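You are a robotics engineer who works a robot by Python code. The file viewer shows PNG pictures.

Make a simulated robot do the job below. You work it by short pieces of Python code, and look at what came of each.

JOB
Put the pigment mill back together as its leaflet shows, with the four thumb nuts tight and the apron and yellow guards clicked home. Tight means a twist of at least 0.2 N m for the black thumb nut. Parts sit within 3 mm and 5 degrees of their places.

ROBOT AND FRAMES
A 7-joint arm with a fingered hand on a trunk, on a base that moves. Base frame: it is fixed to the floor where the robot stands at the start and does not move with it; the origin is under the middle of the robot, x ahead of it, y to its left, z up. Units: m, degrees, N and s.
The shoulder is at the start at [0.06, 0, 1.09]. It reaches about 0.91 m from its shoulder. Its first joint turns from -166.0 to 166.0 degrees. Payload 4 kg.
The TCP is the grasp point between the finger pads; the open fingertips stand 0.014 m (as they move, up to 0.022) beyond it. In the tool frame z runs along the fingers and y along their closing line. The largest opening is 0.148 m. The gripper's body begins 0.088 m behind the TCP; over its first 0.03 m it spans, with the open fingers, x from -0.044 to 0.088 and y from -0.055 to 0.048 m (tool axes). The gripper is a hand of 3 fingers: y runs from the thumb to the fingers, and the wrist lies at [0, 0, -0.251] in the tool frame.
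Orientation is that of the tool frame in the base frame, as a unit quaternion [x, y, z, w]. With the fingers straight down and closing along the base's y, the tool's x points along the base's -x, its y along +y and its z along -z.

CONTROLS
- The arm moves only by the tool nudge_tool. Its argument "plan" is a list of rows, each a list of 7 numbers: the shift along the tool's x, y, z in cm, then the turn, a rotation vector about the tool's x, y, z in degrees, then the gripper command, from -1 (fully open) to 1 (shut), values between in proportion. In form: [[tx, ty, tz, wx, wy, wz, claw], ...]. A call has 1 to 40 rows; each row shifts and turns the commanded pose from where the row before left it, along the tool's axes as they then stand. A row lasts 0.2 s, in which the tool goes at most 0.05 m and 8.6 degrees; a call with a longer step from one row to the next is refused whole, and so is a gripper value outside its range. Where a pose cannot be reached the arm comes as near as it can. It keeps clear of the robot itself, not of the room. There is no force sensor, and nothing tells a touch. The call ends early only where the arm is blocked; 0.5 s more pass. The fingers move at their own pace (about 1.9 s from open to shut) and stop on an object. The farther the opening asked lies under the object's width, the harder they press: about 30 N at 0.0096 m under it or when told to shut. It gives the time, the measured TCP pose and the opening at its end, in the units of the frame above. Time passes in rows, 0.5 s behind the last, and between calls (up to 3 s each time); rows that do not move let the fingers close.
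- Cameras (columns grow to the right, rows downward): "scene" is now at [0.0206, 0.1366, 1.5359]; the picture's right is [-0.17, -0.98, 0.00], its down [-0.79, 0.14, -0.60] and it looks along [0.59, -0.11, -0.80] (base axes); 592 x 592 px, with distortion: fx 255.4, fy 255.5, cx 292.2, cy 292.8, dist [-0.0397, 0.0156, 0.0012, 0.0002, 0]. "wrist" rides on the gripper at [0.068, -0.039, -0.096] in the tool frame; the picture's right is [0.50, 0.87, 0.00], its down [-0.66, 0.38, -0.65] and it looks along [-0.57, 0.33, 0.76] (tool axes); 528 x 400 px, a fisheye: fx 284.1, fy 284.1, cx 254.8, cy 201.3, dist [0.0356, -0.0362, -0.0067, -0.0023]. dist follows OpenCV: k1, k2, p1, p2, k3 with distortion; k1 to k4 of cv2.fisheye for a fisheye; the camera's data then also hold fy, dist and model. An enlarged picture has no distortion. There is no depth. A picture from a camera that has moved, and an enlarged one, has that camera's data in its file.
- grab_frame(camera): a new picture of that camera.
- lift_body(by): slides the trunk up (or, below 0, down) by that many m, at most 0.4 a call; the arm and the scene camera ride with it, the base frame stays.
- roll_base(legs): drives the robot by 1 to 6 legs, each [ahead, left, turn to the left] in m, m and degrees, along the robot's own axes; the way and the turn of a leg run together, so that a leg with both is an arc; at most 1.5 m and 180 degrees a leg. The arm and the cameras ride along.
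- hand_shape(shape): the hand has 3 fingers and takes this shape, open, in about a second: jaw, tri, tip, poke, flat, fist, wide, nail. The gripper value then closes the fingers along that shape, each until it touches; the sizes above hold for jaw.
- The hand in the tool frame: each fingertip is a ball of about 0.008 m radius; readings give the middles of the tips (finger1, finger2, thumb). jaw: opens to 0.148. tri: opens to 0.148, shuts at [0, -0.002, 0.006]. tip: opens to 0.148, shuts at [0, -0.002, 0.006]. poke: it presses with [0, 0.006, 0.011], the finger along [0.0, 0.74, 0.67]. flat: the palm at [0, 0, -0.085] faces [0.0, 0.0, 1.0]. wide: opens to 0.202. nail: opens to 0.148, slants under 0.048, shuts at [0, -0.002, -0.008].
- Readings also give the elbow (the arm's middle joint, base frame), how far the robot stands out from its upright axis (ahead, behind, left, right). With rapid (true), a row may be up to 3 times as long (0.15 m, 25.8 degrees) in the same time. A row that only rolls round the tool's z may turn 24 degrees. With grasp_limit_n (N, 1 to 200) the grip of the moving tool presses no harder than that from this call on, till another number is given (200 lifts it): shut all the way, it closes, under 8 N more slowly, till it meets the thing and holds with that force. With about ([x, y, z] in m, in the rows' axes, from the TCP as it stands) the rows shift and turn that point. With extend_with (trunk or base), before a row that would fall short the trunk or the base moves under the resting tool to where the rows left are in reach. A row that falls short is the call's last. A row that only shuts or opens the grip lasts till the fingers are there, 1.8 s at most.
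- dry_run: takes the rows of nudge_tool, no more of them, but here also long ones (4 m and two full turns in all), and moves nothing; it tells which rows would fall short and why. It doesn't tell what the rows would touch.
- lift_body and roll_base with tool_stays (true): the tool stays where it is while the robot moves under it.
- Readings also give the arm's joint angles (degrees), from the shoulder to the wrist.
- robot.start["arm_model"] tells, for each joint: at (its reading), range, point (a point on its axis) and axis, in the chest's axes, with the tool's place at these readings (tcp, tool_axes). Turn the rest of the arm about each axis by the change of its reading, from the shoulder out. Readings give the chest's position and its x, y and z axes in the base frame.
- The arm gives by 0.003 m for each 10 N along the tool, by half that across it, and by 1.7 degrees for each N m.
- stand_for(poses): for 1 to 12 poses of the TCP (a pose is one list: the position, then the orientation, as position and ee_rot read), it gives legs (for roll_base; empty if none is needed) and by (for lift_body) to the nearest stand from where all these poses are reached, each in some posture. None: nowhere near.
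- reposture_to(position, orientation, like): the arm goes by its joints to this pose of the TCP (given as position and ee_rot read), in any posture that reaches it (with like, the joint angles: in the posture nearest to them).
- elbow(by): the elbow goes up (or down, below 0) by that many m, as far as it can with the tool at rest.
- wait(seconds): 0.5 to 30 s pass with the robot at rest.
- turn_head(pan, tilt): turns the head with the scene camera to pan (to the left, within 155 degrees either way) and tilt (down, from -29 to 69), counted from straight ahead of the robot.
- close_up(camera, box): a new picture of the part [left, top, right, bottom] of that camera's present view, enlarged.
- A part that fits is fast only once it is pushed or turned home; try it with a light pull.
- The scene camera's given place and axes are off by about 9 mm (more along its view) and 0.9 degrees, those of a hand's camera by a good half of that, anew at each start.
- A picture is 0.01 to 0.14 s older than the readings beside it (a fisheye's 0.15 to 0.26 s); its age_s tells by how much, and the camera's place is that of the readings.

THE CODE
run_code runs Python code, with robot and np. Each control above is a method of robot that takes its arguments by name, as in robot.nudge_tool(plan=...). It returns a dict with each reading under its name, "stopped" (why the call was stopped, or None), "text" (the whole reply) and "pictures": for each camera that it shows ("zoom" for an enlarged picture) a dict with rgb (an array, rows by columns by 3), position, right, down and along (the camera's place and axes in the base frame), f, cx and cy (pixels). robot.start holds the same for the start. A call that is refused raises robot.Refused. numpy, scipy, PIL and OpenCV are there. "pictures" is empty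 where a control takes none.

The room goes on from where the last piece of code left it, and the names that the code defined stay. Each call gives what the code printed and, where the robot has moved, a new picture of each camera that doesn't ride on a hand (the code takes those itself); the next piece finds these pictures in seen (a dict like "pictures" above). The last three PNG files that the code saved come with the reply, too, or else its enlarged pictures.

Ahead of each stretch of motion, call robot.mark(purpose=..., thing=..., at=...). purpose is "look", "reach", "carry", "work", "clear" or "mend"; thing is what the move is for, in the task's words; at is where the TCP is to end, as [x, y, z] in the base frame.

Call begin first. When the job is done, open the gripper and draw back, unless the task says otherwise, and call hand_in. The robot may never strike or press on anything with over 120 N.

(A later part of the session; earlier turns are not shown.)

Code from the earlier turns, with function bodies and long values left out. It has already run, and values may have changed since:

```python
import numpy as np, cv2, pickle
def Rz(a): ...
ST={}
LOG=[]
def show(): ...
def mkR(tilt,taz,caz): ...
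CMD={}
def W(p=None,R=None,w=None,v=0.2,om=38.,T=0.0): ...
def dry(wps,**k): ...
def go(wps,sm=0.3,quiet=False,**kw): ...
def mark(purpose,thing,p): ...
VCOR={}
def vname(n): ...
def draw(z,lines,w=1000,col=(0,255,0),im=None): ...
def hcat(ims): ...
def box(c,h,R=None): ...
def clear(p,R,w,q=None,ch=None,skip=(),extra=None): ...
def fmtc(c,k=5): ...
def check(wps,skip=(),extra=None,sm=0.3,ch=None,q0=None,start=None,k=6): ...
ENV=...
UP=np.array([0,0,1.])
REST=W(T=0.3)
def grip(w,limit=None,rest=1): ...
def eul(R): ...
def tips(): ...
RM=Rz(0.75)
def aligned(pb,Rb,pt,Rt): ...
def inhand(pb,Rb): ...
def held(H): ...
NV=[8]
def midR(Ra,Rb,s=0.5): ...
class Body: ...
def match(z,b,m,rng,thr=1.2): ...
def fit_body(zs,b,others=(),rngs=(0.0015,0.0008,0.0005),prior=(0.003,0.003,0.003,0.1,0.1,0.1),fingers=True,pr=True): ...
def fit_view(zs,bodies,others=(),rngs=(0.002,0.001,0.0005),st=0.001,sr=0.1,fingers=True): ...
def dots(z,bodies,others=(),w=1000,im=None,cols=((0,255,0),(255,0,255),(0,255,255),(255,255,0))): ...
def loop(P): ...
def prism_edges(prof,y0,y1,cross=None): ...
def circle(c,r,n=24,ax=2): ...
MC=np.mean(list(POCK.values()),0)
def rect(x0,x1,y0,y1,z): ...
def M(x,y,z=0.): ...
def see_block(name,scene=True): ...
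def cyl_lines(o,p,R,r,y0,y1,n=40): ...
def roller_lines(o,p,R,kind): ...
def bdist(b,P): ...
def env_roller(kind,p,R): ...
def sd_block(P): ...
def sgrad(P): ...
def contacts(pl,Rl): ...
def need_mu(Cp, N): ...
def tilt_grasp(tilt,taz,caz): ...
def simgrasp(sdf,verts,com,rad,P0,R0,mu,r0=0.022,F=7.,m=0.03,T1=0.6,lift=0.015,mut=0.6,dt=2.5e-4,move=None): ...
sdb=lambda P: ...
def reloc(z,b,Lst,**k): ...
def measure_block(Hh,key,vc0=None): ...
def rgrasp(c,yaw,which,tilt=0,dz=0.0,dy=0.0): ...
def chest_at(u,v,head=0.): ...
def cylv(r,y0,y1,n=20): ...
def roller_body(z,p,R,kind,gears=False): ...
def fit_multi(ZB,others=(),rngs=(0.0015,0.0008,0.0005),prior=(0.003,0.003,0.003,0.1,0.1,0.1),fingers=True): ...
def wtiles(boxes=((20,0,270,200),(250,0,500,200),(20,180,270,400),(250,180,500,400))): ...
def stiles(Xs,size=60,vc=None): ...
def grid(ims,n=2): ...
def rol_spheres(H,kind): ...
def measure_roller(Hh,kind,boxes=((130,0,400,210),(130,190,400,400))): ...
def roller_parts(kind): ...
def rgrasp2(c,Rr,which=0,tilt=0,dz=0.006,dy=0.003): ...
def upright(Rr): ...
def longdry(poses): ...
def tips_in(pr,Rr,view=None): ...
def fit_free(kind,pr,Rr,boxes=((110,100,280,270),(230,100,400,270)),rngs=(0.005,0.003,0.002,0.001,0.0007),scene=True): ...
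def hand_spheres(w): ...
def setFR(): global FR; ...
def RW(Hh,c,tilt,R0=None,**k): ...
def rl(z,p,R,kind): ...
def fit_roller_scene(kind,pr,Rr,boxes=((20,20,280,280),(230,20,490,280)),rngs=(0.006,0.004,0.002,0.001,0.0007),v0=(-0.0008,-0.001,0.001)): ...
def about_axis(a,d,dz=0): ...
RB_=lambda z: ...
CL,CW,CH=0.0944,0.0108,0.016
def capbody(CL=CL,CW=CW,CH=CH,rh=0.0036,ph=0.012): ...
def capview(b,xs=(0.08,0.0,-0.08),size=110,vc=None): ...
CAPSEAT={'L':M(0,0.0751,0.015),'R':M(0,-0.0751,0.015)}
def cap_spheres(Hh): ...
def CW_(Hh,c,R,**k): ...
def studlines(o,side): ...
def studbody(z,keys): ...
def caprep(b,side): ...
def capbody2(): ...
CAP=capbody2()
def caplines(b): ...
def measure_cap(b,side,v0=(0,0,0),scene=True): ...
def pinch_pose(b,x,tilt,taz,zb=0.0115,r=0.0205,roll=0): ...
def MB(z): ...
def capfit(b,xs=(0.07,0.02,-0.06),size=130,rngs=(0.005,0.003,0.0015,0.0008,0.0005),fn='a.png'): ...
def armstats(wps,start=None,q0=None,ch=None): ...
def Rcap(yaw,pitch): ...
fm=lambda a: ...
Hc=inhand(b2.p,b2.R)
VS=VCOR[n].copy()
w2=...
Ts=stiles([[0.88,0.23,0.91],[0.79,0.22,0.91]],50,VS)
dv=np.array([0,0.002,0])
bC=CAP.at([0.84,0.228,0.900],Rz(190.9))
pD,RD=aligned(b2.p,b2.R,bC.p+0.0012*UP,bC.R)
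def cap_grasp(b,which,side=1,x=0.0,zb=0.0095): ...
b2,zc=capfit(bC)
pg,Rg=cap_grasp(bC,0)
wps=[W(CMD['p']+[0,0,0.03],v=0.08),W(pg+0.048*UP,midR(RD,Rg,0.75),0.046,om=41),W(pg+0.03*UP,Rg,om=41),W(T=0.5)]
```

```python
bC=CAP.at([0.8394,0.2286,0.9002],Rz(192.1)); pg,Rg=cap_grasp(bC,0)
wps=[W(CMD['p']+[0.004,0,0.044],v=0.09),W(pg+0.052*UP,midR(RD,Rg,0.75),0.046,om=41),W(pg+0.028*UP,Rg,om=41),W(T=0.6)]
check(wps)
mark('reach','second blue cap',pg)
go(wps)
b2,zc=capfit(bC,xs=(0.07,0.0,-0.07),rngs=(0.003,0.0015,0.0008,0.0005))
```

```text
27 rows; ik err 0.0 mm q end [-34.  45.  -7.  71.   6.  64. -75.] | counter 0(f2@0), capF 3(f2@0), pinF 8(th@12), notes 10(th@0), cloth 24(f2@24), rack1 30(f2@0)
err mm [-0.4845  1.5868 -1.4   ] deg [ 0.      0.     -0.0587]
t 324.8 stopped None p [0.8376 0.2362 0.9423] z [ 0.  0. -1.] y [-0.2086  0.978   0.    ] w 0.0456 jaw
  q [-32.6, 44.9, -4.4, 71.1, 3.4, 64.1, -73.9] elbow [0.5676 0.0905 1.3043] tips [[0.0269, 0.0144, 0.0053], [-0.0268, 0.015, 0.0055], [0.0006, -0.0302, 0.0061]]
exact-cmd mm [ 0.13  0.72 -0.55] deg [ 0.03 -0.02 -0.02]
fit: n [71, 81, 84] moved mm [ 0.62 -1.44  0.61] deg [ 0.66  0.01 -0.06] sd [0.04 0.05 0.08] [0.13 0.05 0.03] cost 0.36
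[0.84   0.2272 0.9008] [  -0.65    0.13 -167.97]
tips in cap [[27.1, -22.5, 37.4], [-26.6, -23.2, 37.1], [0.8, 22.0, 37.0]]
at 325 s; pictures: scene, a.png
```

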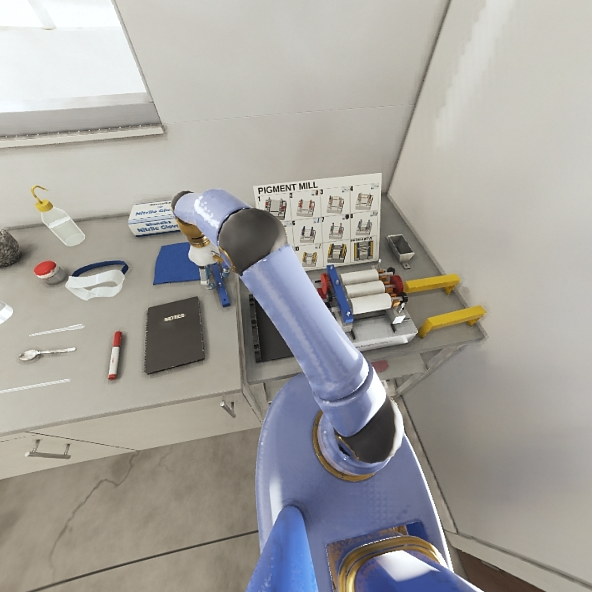

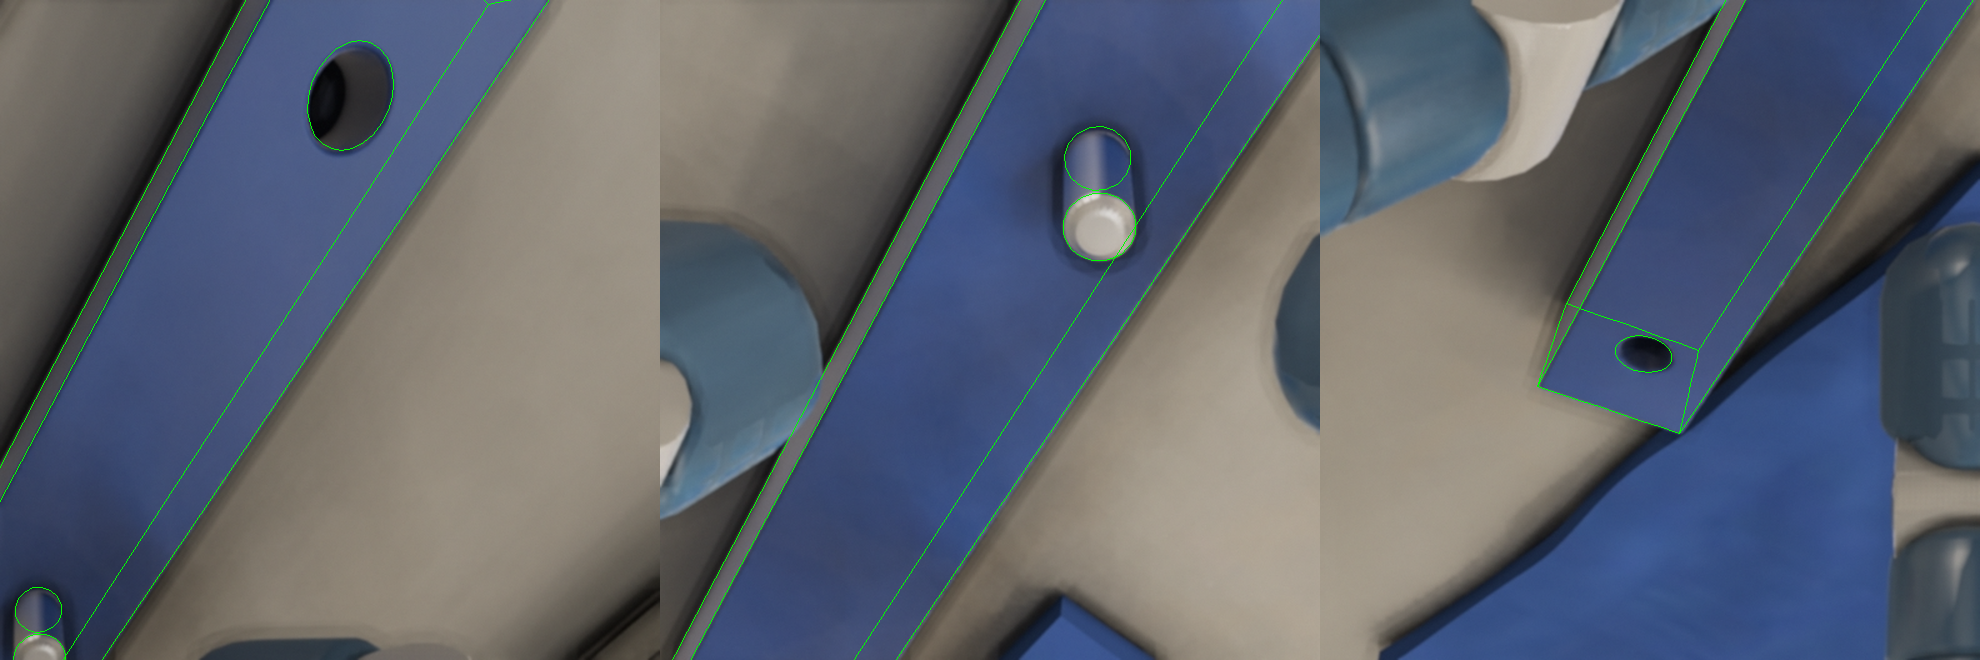

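```python
bC=CAP.at(b2.p,Rz(192.05)); pg,Rg=cap_grasp(bC,0,x=0.0003,zb=0.0092)
go([W(pg+0.012*UP,Rg,v=0.06),W(pg,v=0.05)],quiet=True)
r=grip(0.022,limit=18,rest=2); print(ST['fingertips'])
for k in ('capF','pinF'): ENV.pop(k,None)
mark('carry','second blue cap',CAPSEAT['R']+[0,-0.007,0.035])
go([W(CMD['p']+0.012*UP,v=0.03),W(CMD['p']+0.03*UP,v=0.06),W(T=0.4)],quiet=True); print(ST['fingertips'],ST['width'])
b2,zc=capfit(CAP.at(bC.p+[0,-0.002,0.031],bC.R),xs=(0.07,0.0,-0.07))
```

```text
err mm [-0.8816  0.2481 -1.0078] deg [ 0.      0.     -0.1209]
t 327.4 width 0.0292 r [0.0109 0.0119 0.0235] z [0.0011 0.0013 0.0055] None
[[0.0063, 0.0089, 0.0011], [-0.008, 0.0088, 0.0013], [-0.0004, -0.0235, 0.0055]]
err mm [-1.7851 -0.1804 -0.4078] deg [ 0.      0.     -0.2332]
[[0.0063, 0.0089, 0.0011], [-0.0072, 0.0091, 0.0015], [-0.0004, -0.0235, 0.0055]] 0.0287
exact-cmd mm [ 0.23  1.15 -0.34] deg [ 0.07  0.   -0.15]
fit: n [50, 66, 79] moved mm [-0.18  0.85 -0.99] deg [3.75 1.12 0.02] sd [0.04 0.04 0.06] [0.12 0.05 0.02] cost 0.2
[0.8398 0.226  0.9308] [  -3.9    -0.31 -167.92]
tips in cap [[6.3, -17.1, 12.9], [-7.2, -17.3, 12.6], [-0.5, 15.5, 10.8]]
at 329 s; pictures: scene, a.png
```

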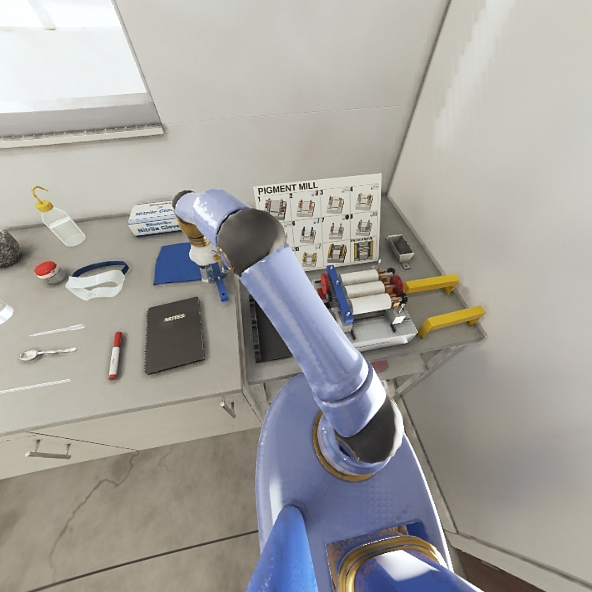

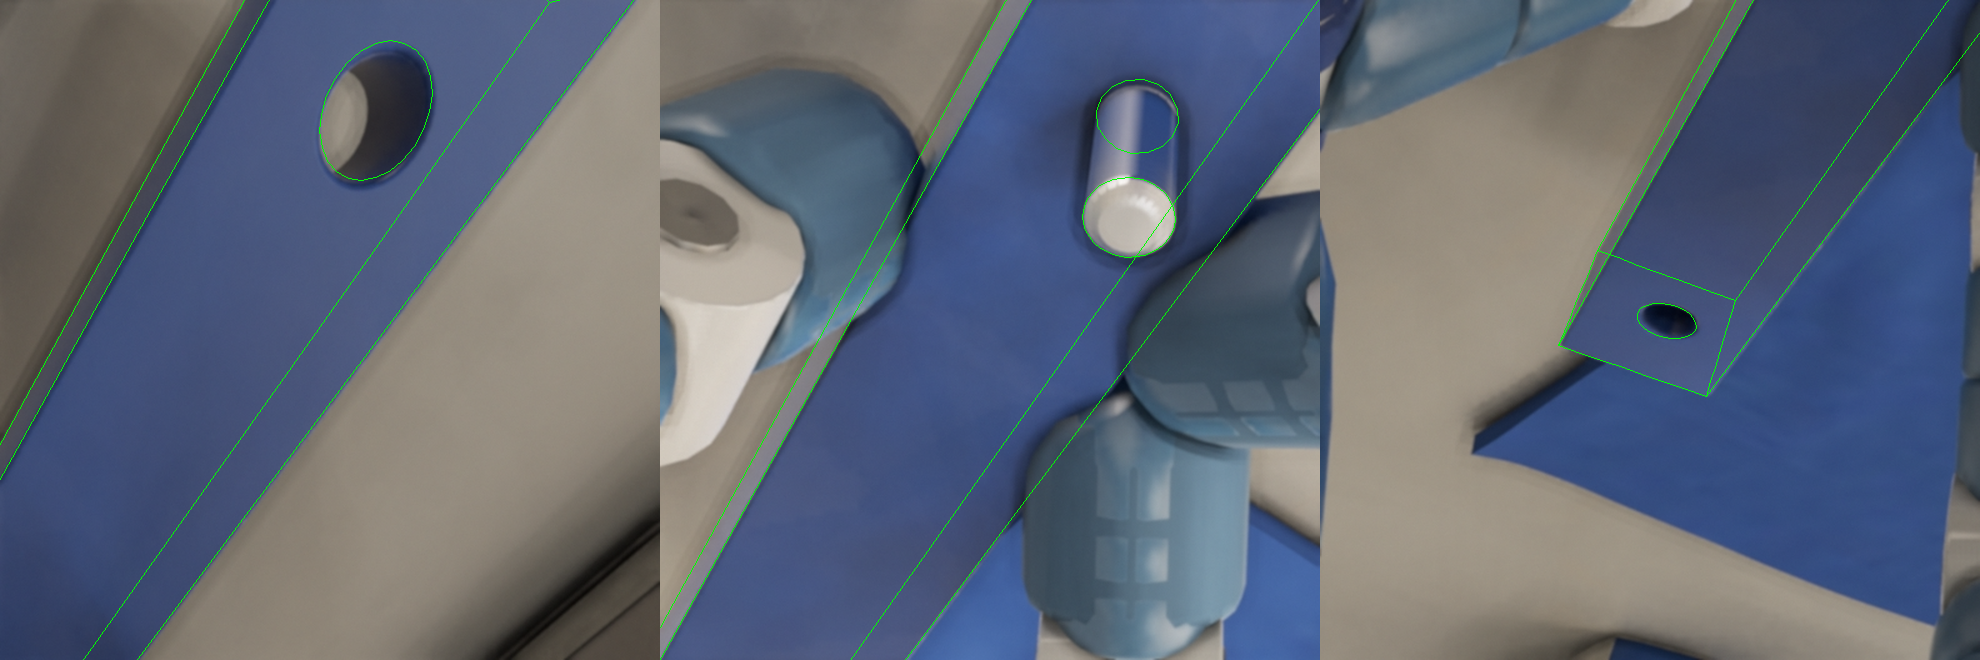

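```python
Hc=inhand(b2.p,b2.R); setFR(); tot=-191.3
wps=[CW_(Hc,[0.825,0.20,0.99],Rz(192+tot*0.12),v=0.15,om=41),CW_(Hc,[0.78,0.07,1.035],Rz(192+tot*0.38),v=0.17,om=41),CW_(Hc,[0.725,-0.12,1.04],Rz(192+tot*0.7),v=0.17,om=41),CW_(Hc,CAPSEAT['R']+0.052*UP,Rz(6),v=0.17,om=41),CW_(Hc,CAPSEAT['R']+0.038*UP,RM,v=0.05,om=20),W(T=0.5)]
check(wps,extra=cap_spheres(Hc)); print(fm(armstats(wps)))
go(wps); print(ST['fingertips'],ST['width'])
NV[0]+=1; Ts=stiles([M(0,0.07,0.01),M(0,-0.07,0.01)],60,VS); n=vname(Ts[0]['name']); VCOR[n][1]-=0.002
b2=CAP.at(*held(Hc))
hcat([dots(z,MB(z)+[b2],w=800) for z in Ts]).save('b.png')
b2,zc=measure_cap(b2,'R',scene=False)
```

```text
29 rows; ik err 0.0 mm q end [-11.  24. -57. 105.  24.  66.  34.] | studR3 10(held@27), studR1 10(held@27), rol_mid3 16(f1@27), rol_mid0 26(th@27), cloth 26(held@0), rol_rear0 27(held@27)
{'n': 29.0, 'err': 0.0, 'elv': -0.052, 'elz': 1.304, 'q2': 15.216, 'q4': 105.481, 'rate': 7.296, 'travel': 300.138, 'qend': array([-11.,  24., -57., 105.,  24.,  66.,  34.]), 'el': array([ 0.5 , -0.05,  1.39])}
err mm [ 0.9233 -0.1781 -0.364 ] deg [-0.2134 -0.37    0.1574]
t 335.0 stopped None p [ 0.6898 -0.273   1.0241] z [-0.0001  0.0642 -0.9979] y [ 0.0157 -0.9978 -0.0642] w 0.0287 jaw
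  q [-10.7, 23.1, -56.5, 105.5, 24.0, 66.0, 34.4] elbow [ 0.4986 -0.0517  1.3943] tips [[0.006, 0.0081, 0.0009], [-0.0057, 0.0089, 0.0003], [-0.0004, -0.0235, 0.0055]]
[[0.006, 0.0081, 0.0009], [-0.0057, 0.0089, 0.0003], [-0.0004, -0.0235, 0.0055]] 0.0287
exact-cmd mm [ 1.22  1.02 -0.21] deg [-0.17 -0.4   0.24]
view w117 n 1077 shift mm [-1.25  0.11  0.14] deg [-0.14 -0.13 -0.12] cost 0.47
fit: n [43, 50, 76] moved mm [-0.97  0.39 -0.24] deg [-0.66 -0.06  0.06] sd [0.04 0.05 0.06] [0.15 0.04 0.02] cost 0.25
holes rear/front mm [array([-1. ,  0.5, 37.8]), array([-1. ,  0.3, 37.7])] deg [-0.66 -0.05  0.06]
[[6.9, -16.9, 13.2], [-4.8, -17.7, 13.8], [0.5, 15.0, 11.2]]
at 335 s; pictures: scene, b.png, a.png
```

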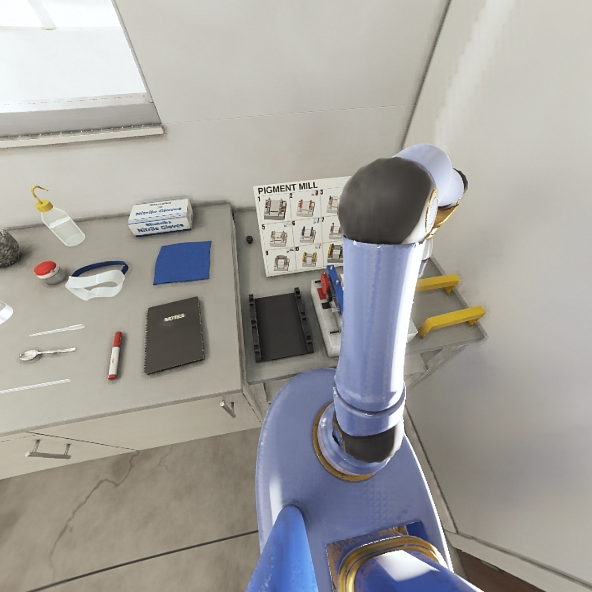

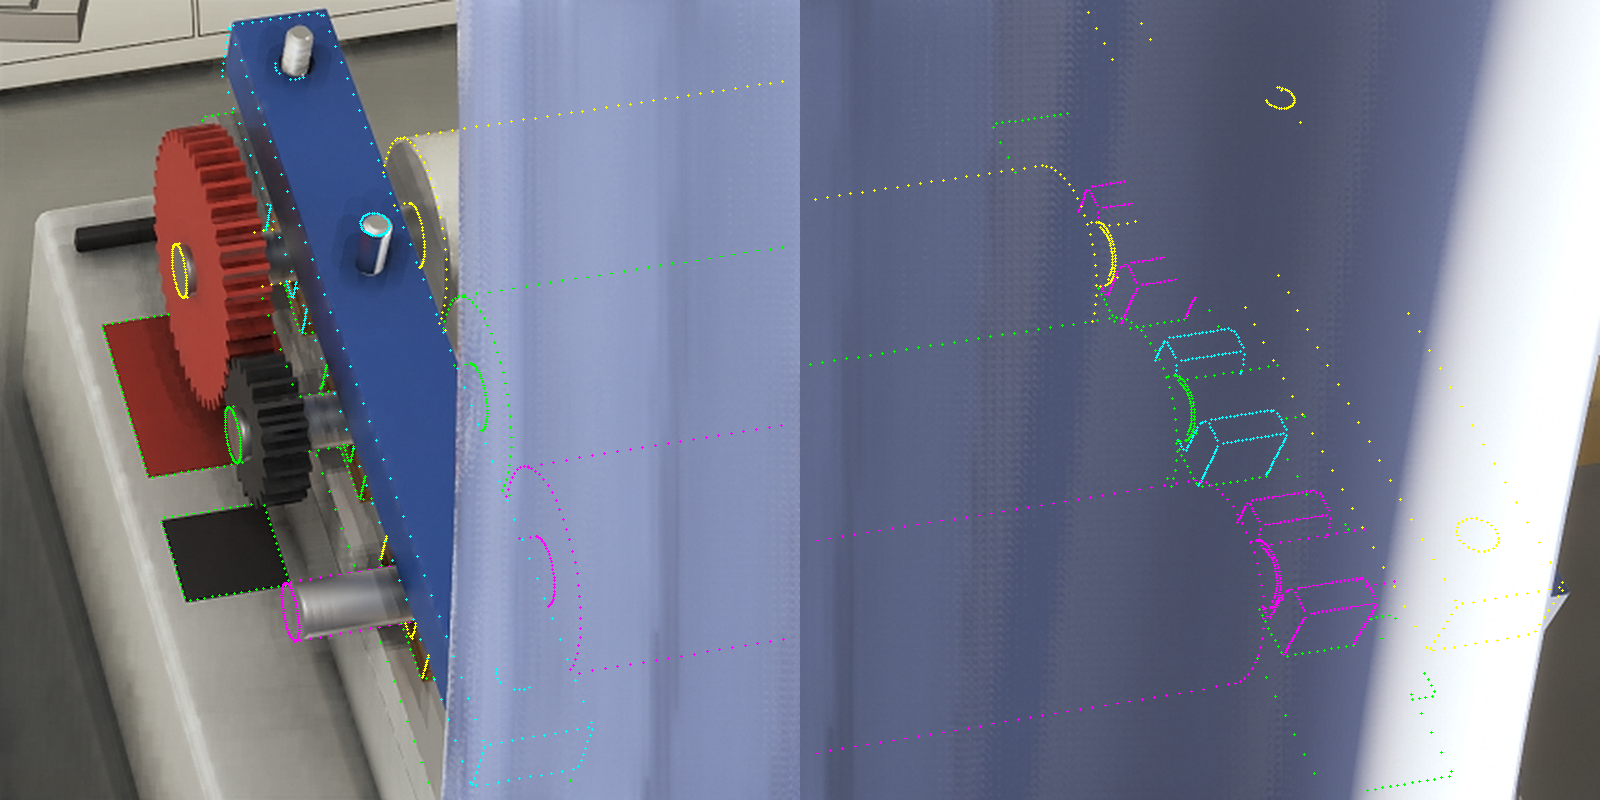

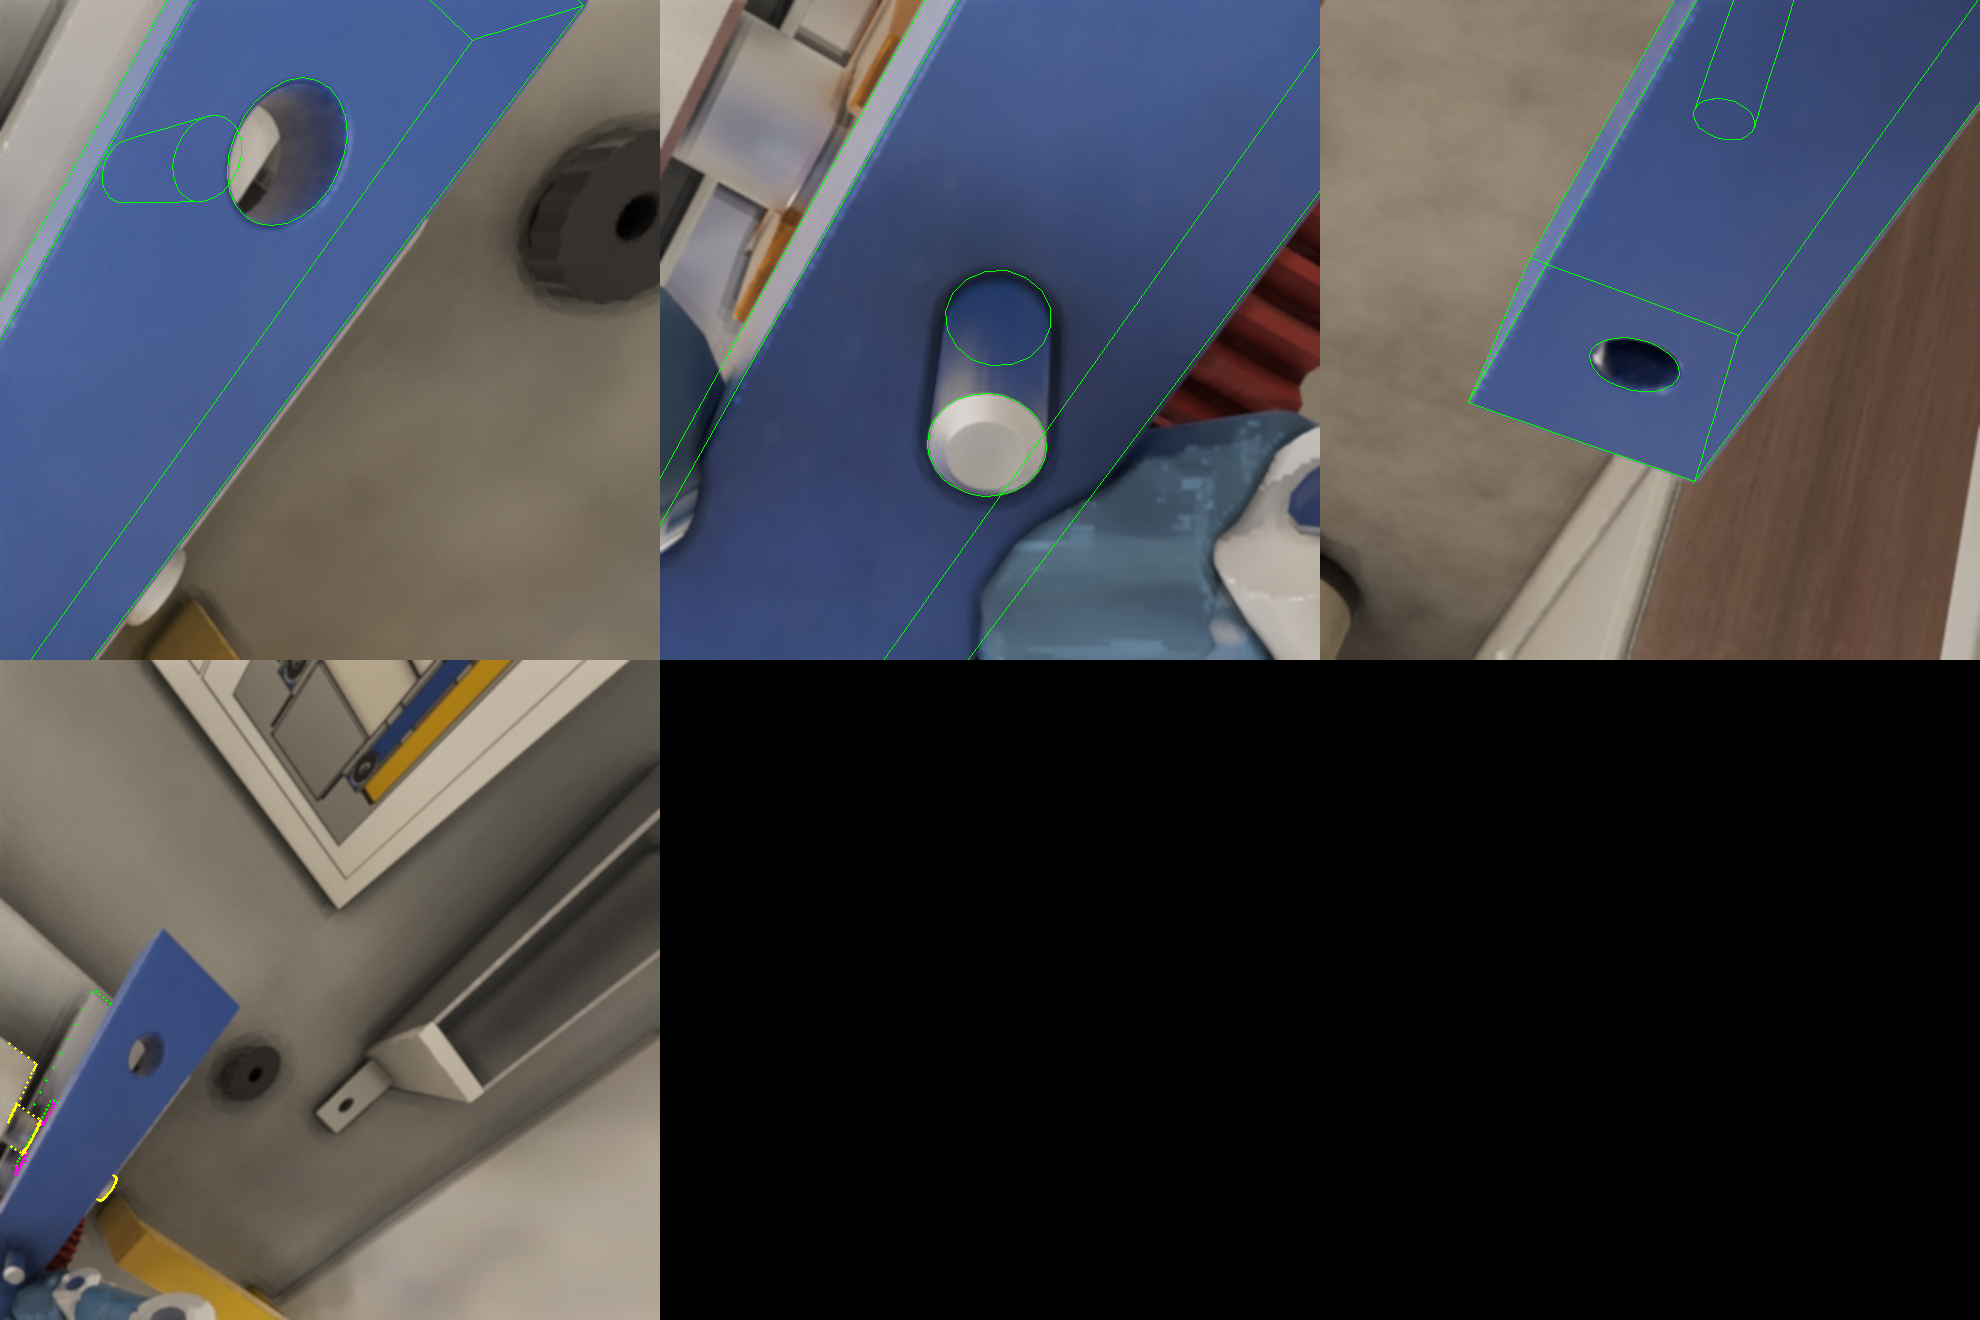

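```python
import inspect,time
src=open('lib.py').read()
import types
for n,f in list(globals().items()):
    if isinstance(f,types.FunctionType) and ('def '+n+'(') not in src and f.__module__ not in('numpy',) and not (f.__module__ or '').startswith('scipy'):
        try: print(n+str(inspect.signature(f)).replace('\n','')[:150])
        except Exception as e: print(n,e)
print(list(ENV))
print(REST)
print(CMD, FR)
show()
```

```text
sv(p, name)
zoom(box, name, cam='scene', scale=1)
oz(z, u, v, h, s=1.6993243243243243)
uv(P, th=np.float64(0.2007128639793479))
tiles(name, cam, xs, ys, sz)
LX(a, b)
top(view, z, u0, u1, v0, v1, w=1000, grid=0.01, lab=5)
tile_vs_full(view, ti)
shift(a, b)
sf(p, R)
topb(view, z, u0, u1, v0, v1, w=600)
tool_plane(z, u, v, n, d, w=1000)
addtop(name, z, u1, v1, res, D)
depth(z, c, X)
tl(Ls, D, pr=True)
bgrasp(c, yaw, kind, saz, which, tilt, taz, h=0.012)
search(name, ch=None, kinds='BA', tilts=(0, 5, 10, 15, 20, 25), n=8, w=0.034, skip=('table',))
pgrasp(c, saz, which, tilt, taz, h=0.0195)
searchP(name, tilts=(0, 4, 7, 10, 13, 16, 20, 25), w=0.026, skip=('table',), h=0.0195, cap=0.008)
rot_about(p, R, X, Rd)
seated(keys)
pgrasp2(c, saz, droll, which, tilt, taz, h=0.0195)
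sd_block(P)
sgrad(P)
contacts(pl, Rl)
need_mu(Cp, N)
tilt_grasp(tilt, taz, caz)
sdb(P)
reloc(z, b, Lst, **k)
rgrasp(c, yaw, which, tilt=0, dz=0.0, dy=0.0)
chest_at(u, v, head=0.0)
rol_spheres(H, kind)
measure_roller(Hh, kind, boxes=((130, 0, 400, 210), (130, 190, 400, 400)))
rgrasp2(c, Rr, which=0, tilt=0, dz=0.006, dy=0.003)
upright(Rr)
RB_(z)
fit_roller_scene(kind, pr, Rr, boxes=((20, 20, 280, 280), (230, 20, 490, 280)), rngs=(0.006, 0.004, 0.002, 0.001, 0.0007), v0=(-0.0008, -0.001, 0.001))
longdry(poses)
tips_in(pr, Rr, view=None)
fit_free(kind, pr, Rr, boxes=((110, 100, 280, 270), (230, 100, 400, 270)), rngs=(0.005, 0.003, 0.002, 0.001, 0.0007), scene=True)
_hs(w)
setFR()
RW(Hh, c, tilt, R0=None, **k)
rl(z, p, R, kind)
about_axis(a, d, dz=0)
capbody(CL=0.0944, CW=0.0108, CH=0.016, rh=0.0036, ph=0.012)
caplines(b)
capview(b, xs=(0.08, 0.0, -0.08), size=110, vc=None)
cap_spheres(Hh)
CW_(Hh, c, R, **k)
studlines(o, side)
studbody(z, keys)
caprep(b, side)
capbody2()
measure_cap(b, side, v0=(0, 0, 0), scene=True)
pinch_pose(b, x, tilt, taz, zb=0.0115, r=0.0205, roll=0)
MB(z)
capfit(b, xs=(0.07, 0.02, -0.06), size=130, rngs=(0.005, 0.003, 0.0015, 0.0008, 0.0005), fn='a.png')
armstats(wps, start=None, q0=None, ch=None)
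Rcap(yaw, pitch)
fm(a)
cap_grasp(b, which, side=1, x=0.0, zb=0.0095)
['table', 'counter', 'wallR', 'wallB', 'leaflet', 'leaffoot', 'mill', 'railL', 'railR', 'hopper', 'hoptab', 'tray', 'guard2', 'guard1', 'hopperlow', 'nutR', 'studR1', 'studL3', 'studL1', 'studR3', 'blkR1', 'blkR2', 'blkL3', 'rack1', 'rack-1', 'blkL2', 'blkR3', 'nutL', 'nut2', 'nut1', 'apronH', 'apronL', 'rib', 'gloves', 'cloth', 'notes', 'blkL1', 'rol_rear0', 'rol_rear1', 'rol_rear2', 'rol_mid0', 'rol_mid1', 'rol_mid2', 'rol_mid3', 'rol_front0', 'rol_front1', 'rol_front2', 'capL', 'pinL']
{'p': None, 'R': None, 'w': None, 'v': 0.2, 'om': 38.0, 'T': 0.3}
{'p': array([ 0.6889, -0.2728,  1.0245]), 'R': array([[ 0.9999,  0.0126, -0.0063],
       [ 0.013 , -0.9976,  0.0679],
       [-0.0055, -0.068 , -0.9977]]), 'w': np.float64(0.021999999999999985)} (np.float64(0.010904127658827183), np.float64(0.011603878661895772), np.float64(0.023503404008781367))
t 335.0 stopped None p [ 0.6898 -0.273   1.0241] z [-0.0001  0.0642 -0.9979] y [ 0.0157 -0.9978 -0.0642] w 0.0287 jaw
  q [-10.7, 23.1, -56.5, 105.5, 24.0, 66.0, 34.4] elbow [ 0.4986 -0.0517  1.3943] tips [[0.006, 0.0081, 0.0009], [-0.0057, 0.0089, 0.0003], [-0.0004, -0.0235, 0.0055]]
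at 335 s; pictures: none, as the robot has not moved
```

```python
pC,RCp=aligned(b2.p,b2.R,CAPSEAT['R'],RM)
print(pC,eul(RCp), CAPSEAT)
for h in (0.0295,0.024,0.02,0.016,0.012,0.008):
    print(h, fmtc(clear(pC+h*UP,RCp,FR),4),'|',fmtc(clear(pC+h*UP,RCp,0.037),4))
T=np.array(ST['fingertips'])
for t in T: print('tip in mill frame at h=0',(1000*RM.T@(pC+RCp@t-MC)).round(1))
import dis
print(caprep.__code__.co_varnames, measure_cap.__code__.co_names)
print(LOG[-1][1], len(LOG))
```

```text
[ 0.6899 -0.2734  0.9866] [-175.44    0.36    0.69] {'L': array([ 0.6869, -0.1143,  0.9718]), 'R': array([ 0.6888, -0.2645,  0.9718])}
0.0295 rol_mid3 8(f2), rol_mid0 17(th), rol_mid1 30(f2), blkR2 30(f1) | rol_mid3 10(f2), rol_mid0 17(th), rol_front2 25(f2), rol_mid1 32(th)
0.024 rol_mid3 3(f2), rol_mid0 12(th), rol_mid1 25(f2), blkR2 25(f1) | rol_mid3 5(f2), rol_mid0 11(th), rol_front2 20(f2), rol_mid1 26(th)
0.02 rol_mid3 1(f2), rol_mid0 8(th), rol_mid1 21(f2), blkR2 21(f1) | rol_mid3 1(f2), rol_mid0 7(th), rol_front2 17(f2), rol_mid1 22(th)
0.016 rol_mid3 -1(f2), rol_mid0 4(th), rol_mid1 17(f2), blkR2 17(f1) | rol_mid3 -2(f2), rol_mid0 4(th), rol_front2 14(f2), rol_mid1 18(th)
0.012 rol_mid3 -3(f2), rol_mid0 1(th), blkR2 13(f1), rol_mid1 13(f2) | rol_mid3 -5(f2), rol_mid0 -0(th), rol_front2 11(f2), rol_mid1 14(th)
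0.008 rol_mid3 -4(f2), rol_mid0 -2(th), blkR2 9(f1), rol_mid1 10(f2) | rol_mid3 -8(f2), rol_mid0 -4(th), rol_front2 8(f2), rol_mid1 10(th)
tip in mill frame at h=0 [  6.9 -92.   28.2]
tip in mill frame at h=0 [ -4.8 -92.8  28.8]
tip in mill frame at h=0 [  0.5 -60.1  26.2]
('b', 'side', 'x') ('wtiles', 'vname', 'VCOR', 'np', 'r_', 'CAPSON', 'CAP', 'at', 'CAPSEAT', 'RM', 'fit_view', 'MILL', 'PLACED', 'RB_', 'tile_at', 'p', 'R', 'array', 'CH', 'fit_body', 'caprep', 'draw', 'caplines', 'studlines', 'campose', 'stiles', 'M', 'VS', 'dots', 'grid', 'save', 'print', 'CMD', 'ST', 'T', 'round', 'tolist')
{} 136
at 335 s; pictures: none, as the robot has not moved
```

```python
Hc=inhand(b2.p,b2.R)
mark('carry','blue cap',pC+0.02*UP)
go([W(pC+0.0295*UP,RCp,v=0.03),W(T=0.5)],quiet=True)
b3=measure_cap(CAP.at(*held(Hc)),'R',scene=False)
```

```text
err mm [ 0.3823 -0.0123 -1.2023] deg [-0.2483  0.0801  0.472 ]
exact-cmd mm [ 0.39  0.4  -0.14] deg [-0.36  0.03  0.25]
view w118 n 1027 shift mm [-0.68  0.19  0.25] deg [-0.01 -0.05 -0.1 ] cost 0.61
fit: n [43, 48, 74] moved mm [ 0.01 -0.27  0.12] deg [-0.08  0.56  0.05] sd [0.04 0.05 0.06] [0.15 0.04 0.02] cost 0.26
holes rear/front mm [array([ 0. , -0.2, 28.8]), array([ 0. , -0.3, 30.4])] deg [-0.07  0.56  0.04]
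[[6.8, -16.6, 13.1], [-4.9, -17.5, 13.6], [0.4, 15.2, 11.1]]
at 336 s; pictures: scene, a.png
```

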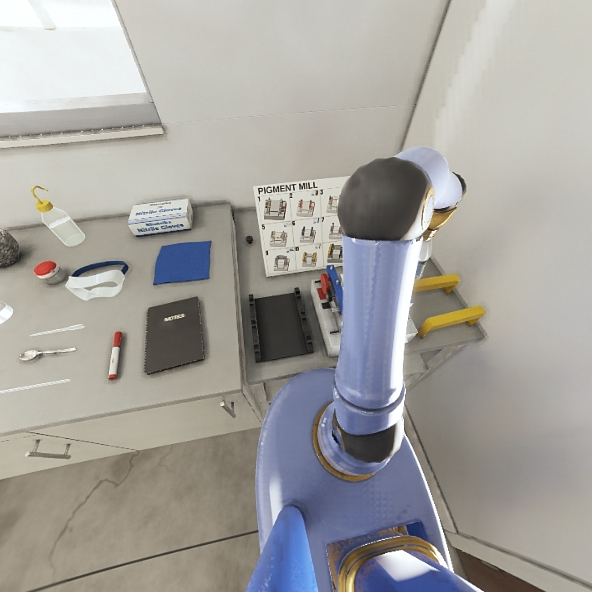

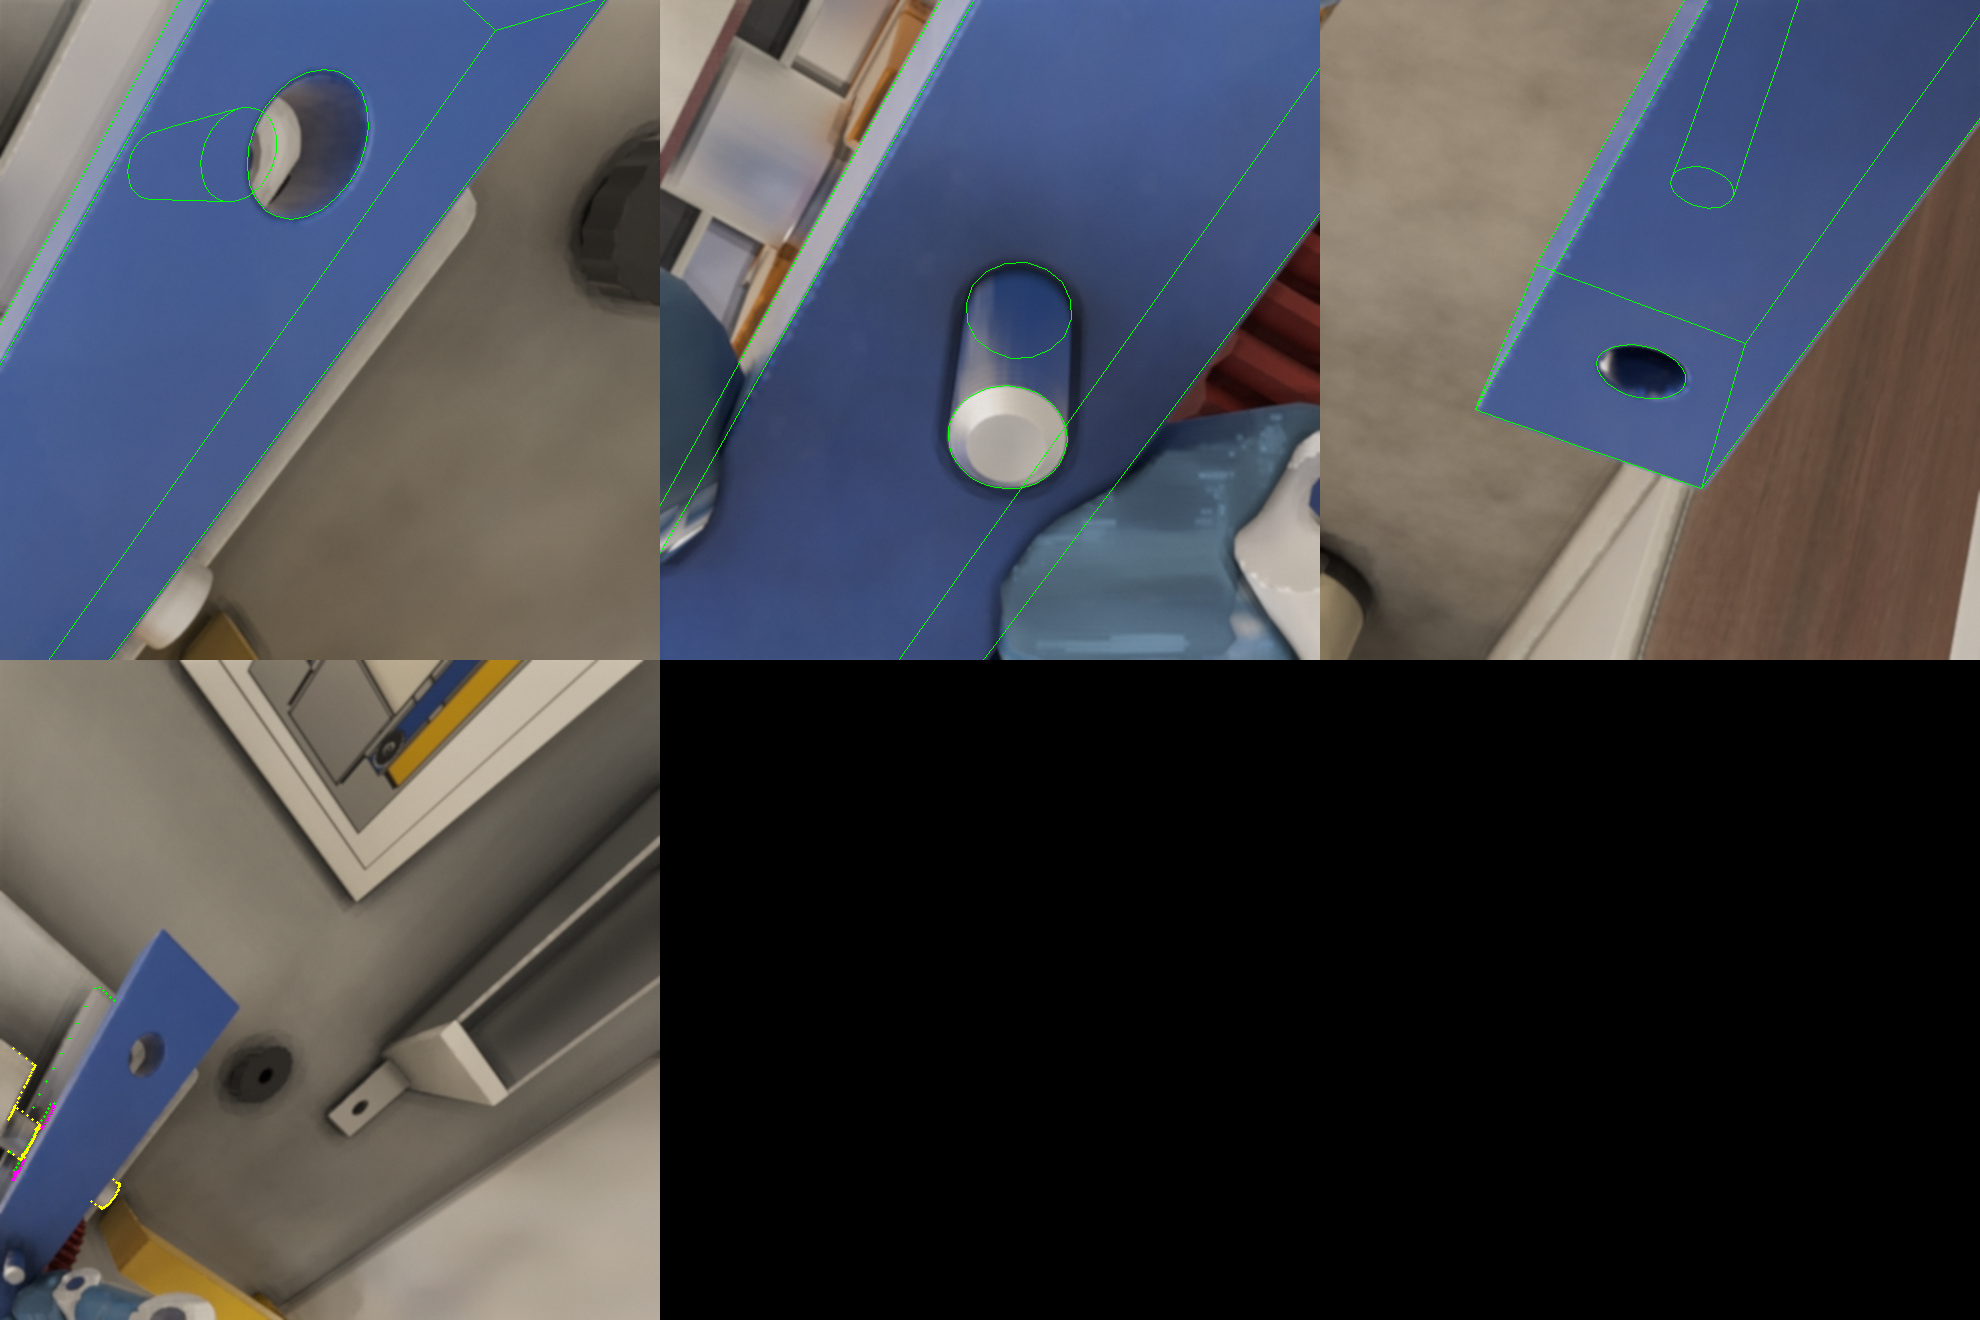

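```python
Hc=inhand(b3.p,b3.R)
pC,RCp=aligned(b3.p,b3.R,CAPSEAT['R'],RM)
print(fmtc(clear(pC+0.0195*UP,RCp,FR),3))
go([W(pC+0.0195*UP,RCp,v=0.015),W(T=0.5)],quiet=True)
b4=measure_cap(CAP.at(*held(Hc)),'R',scene=False)
```

```text
Traceback (most recent call last):
  File "code249", line 1, in <module>
    Hc=inhand(b3.p,b3.R)
              ^^^^
AttributeError: 'tuple' object has no attribute 'p'
at 336 s; pictures: none, as the robot has not moved
```

```python
print([type(x) for x in b3]); b3=b3[0]
Hc=inhand(b3.p,b3.R)
pC,RCp=aligned(b3.p,b3.R,CAPSEAT['R'],RM)
print(fmtc(clear(pC+0.0195*UP,RCp,FR),3))
go([W(pC+0.0195*UP,RCp,v=0.015),W(T=0.5)],quiet=True)
b4=measure_cap(CAP.at(*held(Hc)),'R',scene=False)[0]
```

```text
[<class 'Body'>, <class 'list'>]
rol_mid3 1(f2), rol_mid0 7(th), rol_mid1 20(f2)
err mm [ 0.5012 -0.4562 -0.8805] deg [ 0.064  -0.0865  0.3731]
exact-cmd mm [ 0.05  1.06 -0.62] deg [ 0.07 -0.01  0.27]
view w119 n 1026 shift mm [ 0.14 -0.52  0.66] deg [-0.08 -0.21  0.15] cost 0.53
fit: n [44, 49, 76] moved mm [ 0.48 -0.2   0.26] deg [ 0.4   0.13 -0.01] sd [0.04 0.04 0.07] [0.14 0.04 0.02] cost 0.23
holes rear/front mm [array([ 0.5, -0.2, 19.6]), array([ 0.5, -0.2, 19.9])] deg [ 0.41  0.13 -0.01]
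[[6.2, -17.9, 12.7], [-5.4, -17.2, 13.5], [-0.1, 15.5, 10.7]]
at 338 s; pictures: scene, a.png
```

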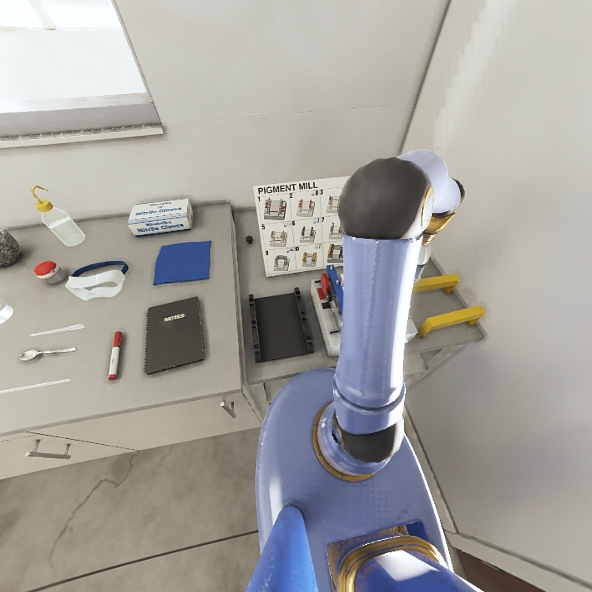

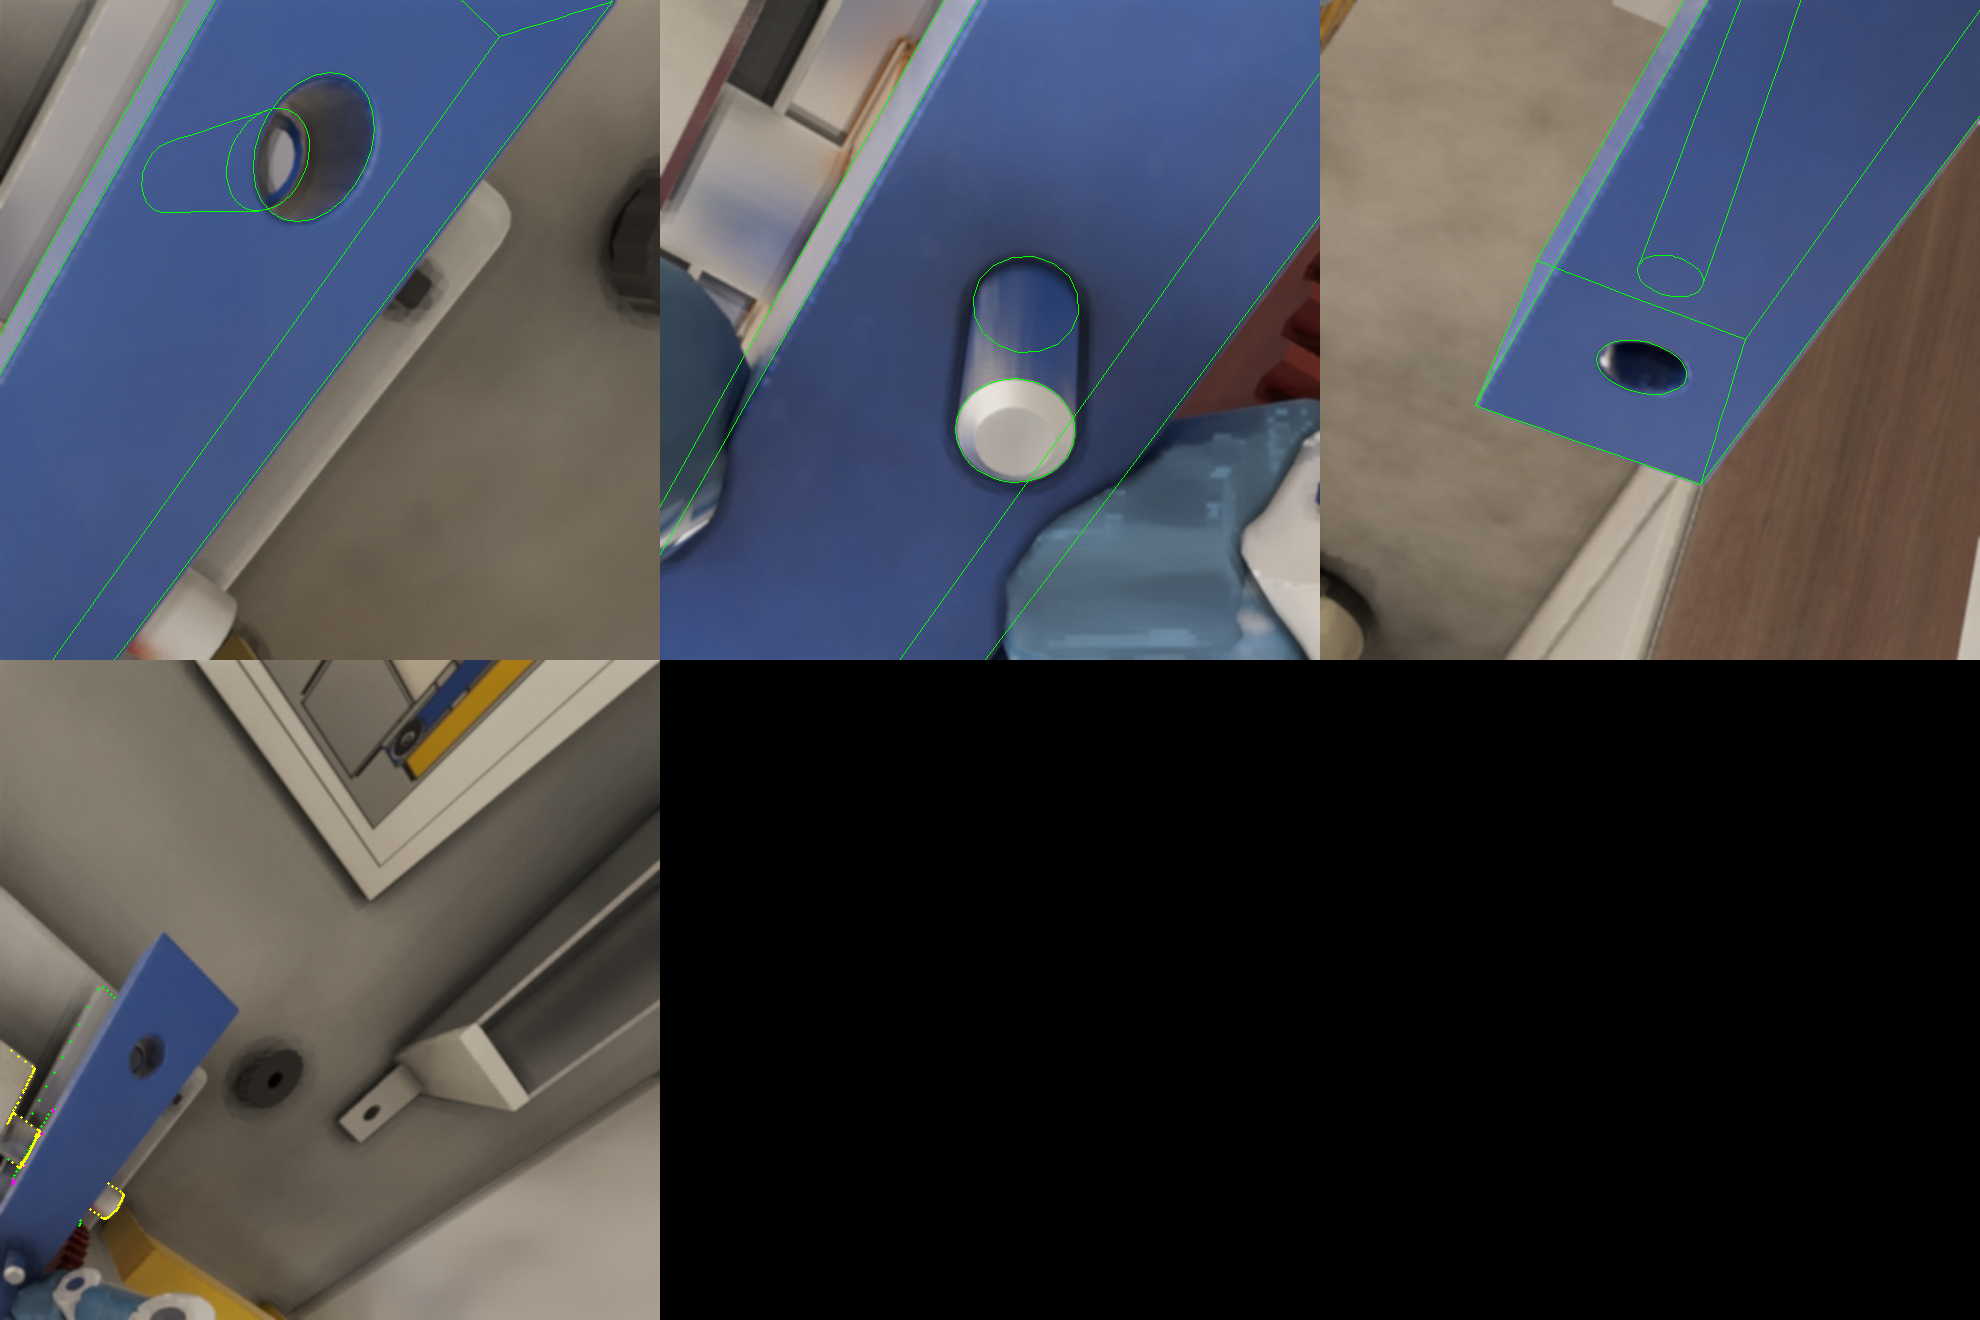

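```python
p1=CMD['p']+RM@np.array([0,0.0012,0.001])
mark('clear','blue cap',p1)
go([W(p1,None,w=0.039,T=0.8),W(T=0.9)],quiet=True)
tips()
b5=measure_cap(CAP.at(CAPSEAT['R'],RM),'R',scene=False)[0]
```

```text
err mm [-0.0278 -0.3207  0.7195] deg [ 0.064  -0.0865  0.3731]
w 0.0395 r [0.0262 0.0268 0.0267] z [0.0062 0.0063 0.0052]
exact-cmd mm [ 0.86 -0.34 -1.27] deg [0.05 0.02 0.36]
view w120 n 753 shift mm [-0.28 -0.25  0.32] deg [-0.06 -0.13 -0.  ] cost 0.36
fit: n [45, 61, 76] moved mm [-0.17  0.14  0.71] deg [-0.12 -0.02 -0.08] sd [0.05 0.04 0.09] [0.12 0.05 0.02] cost 0.2
holes rear/front mm [array([-0.2,  0. ,  0.7]), array([-0.2,  0.3,  0.7])] deg [-0.12 -0.02 -0.08]
[[23.7, -20.2, 27.3], [-22.3, -20.3, 27.0], [0.9, 19.4, 31.5]]
at 341 s; pictures: scene, a.png
```

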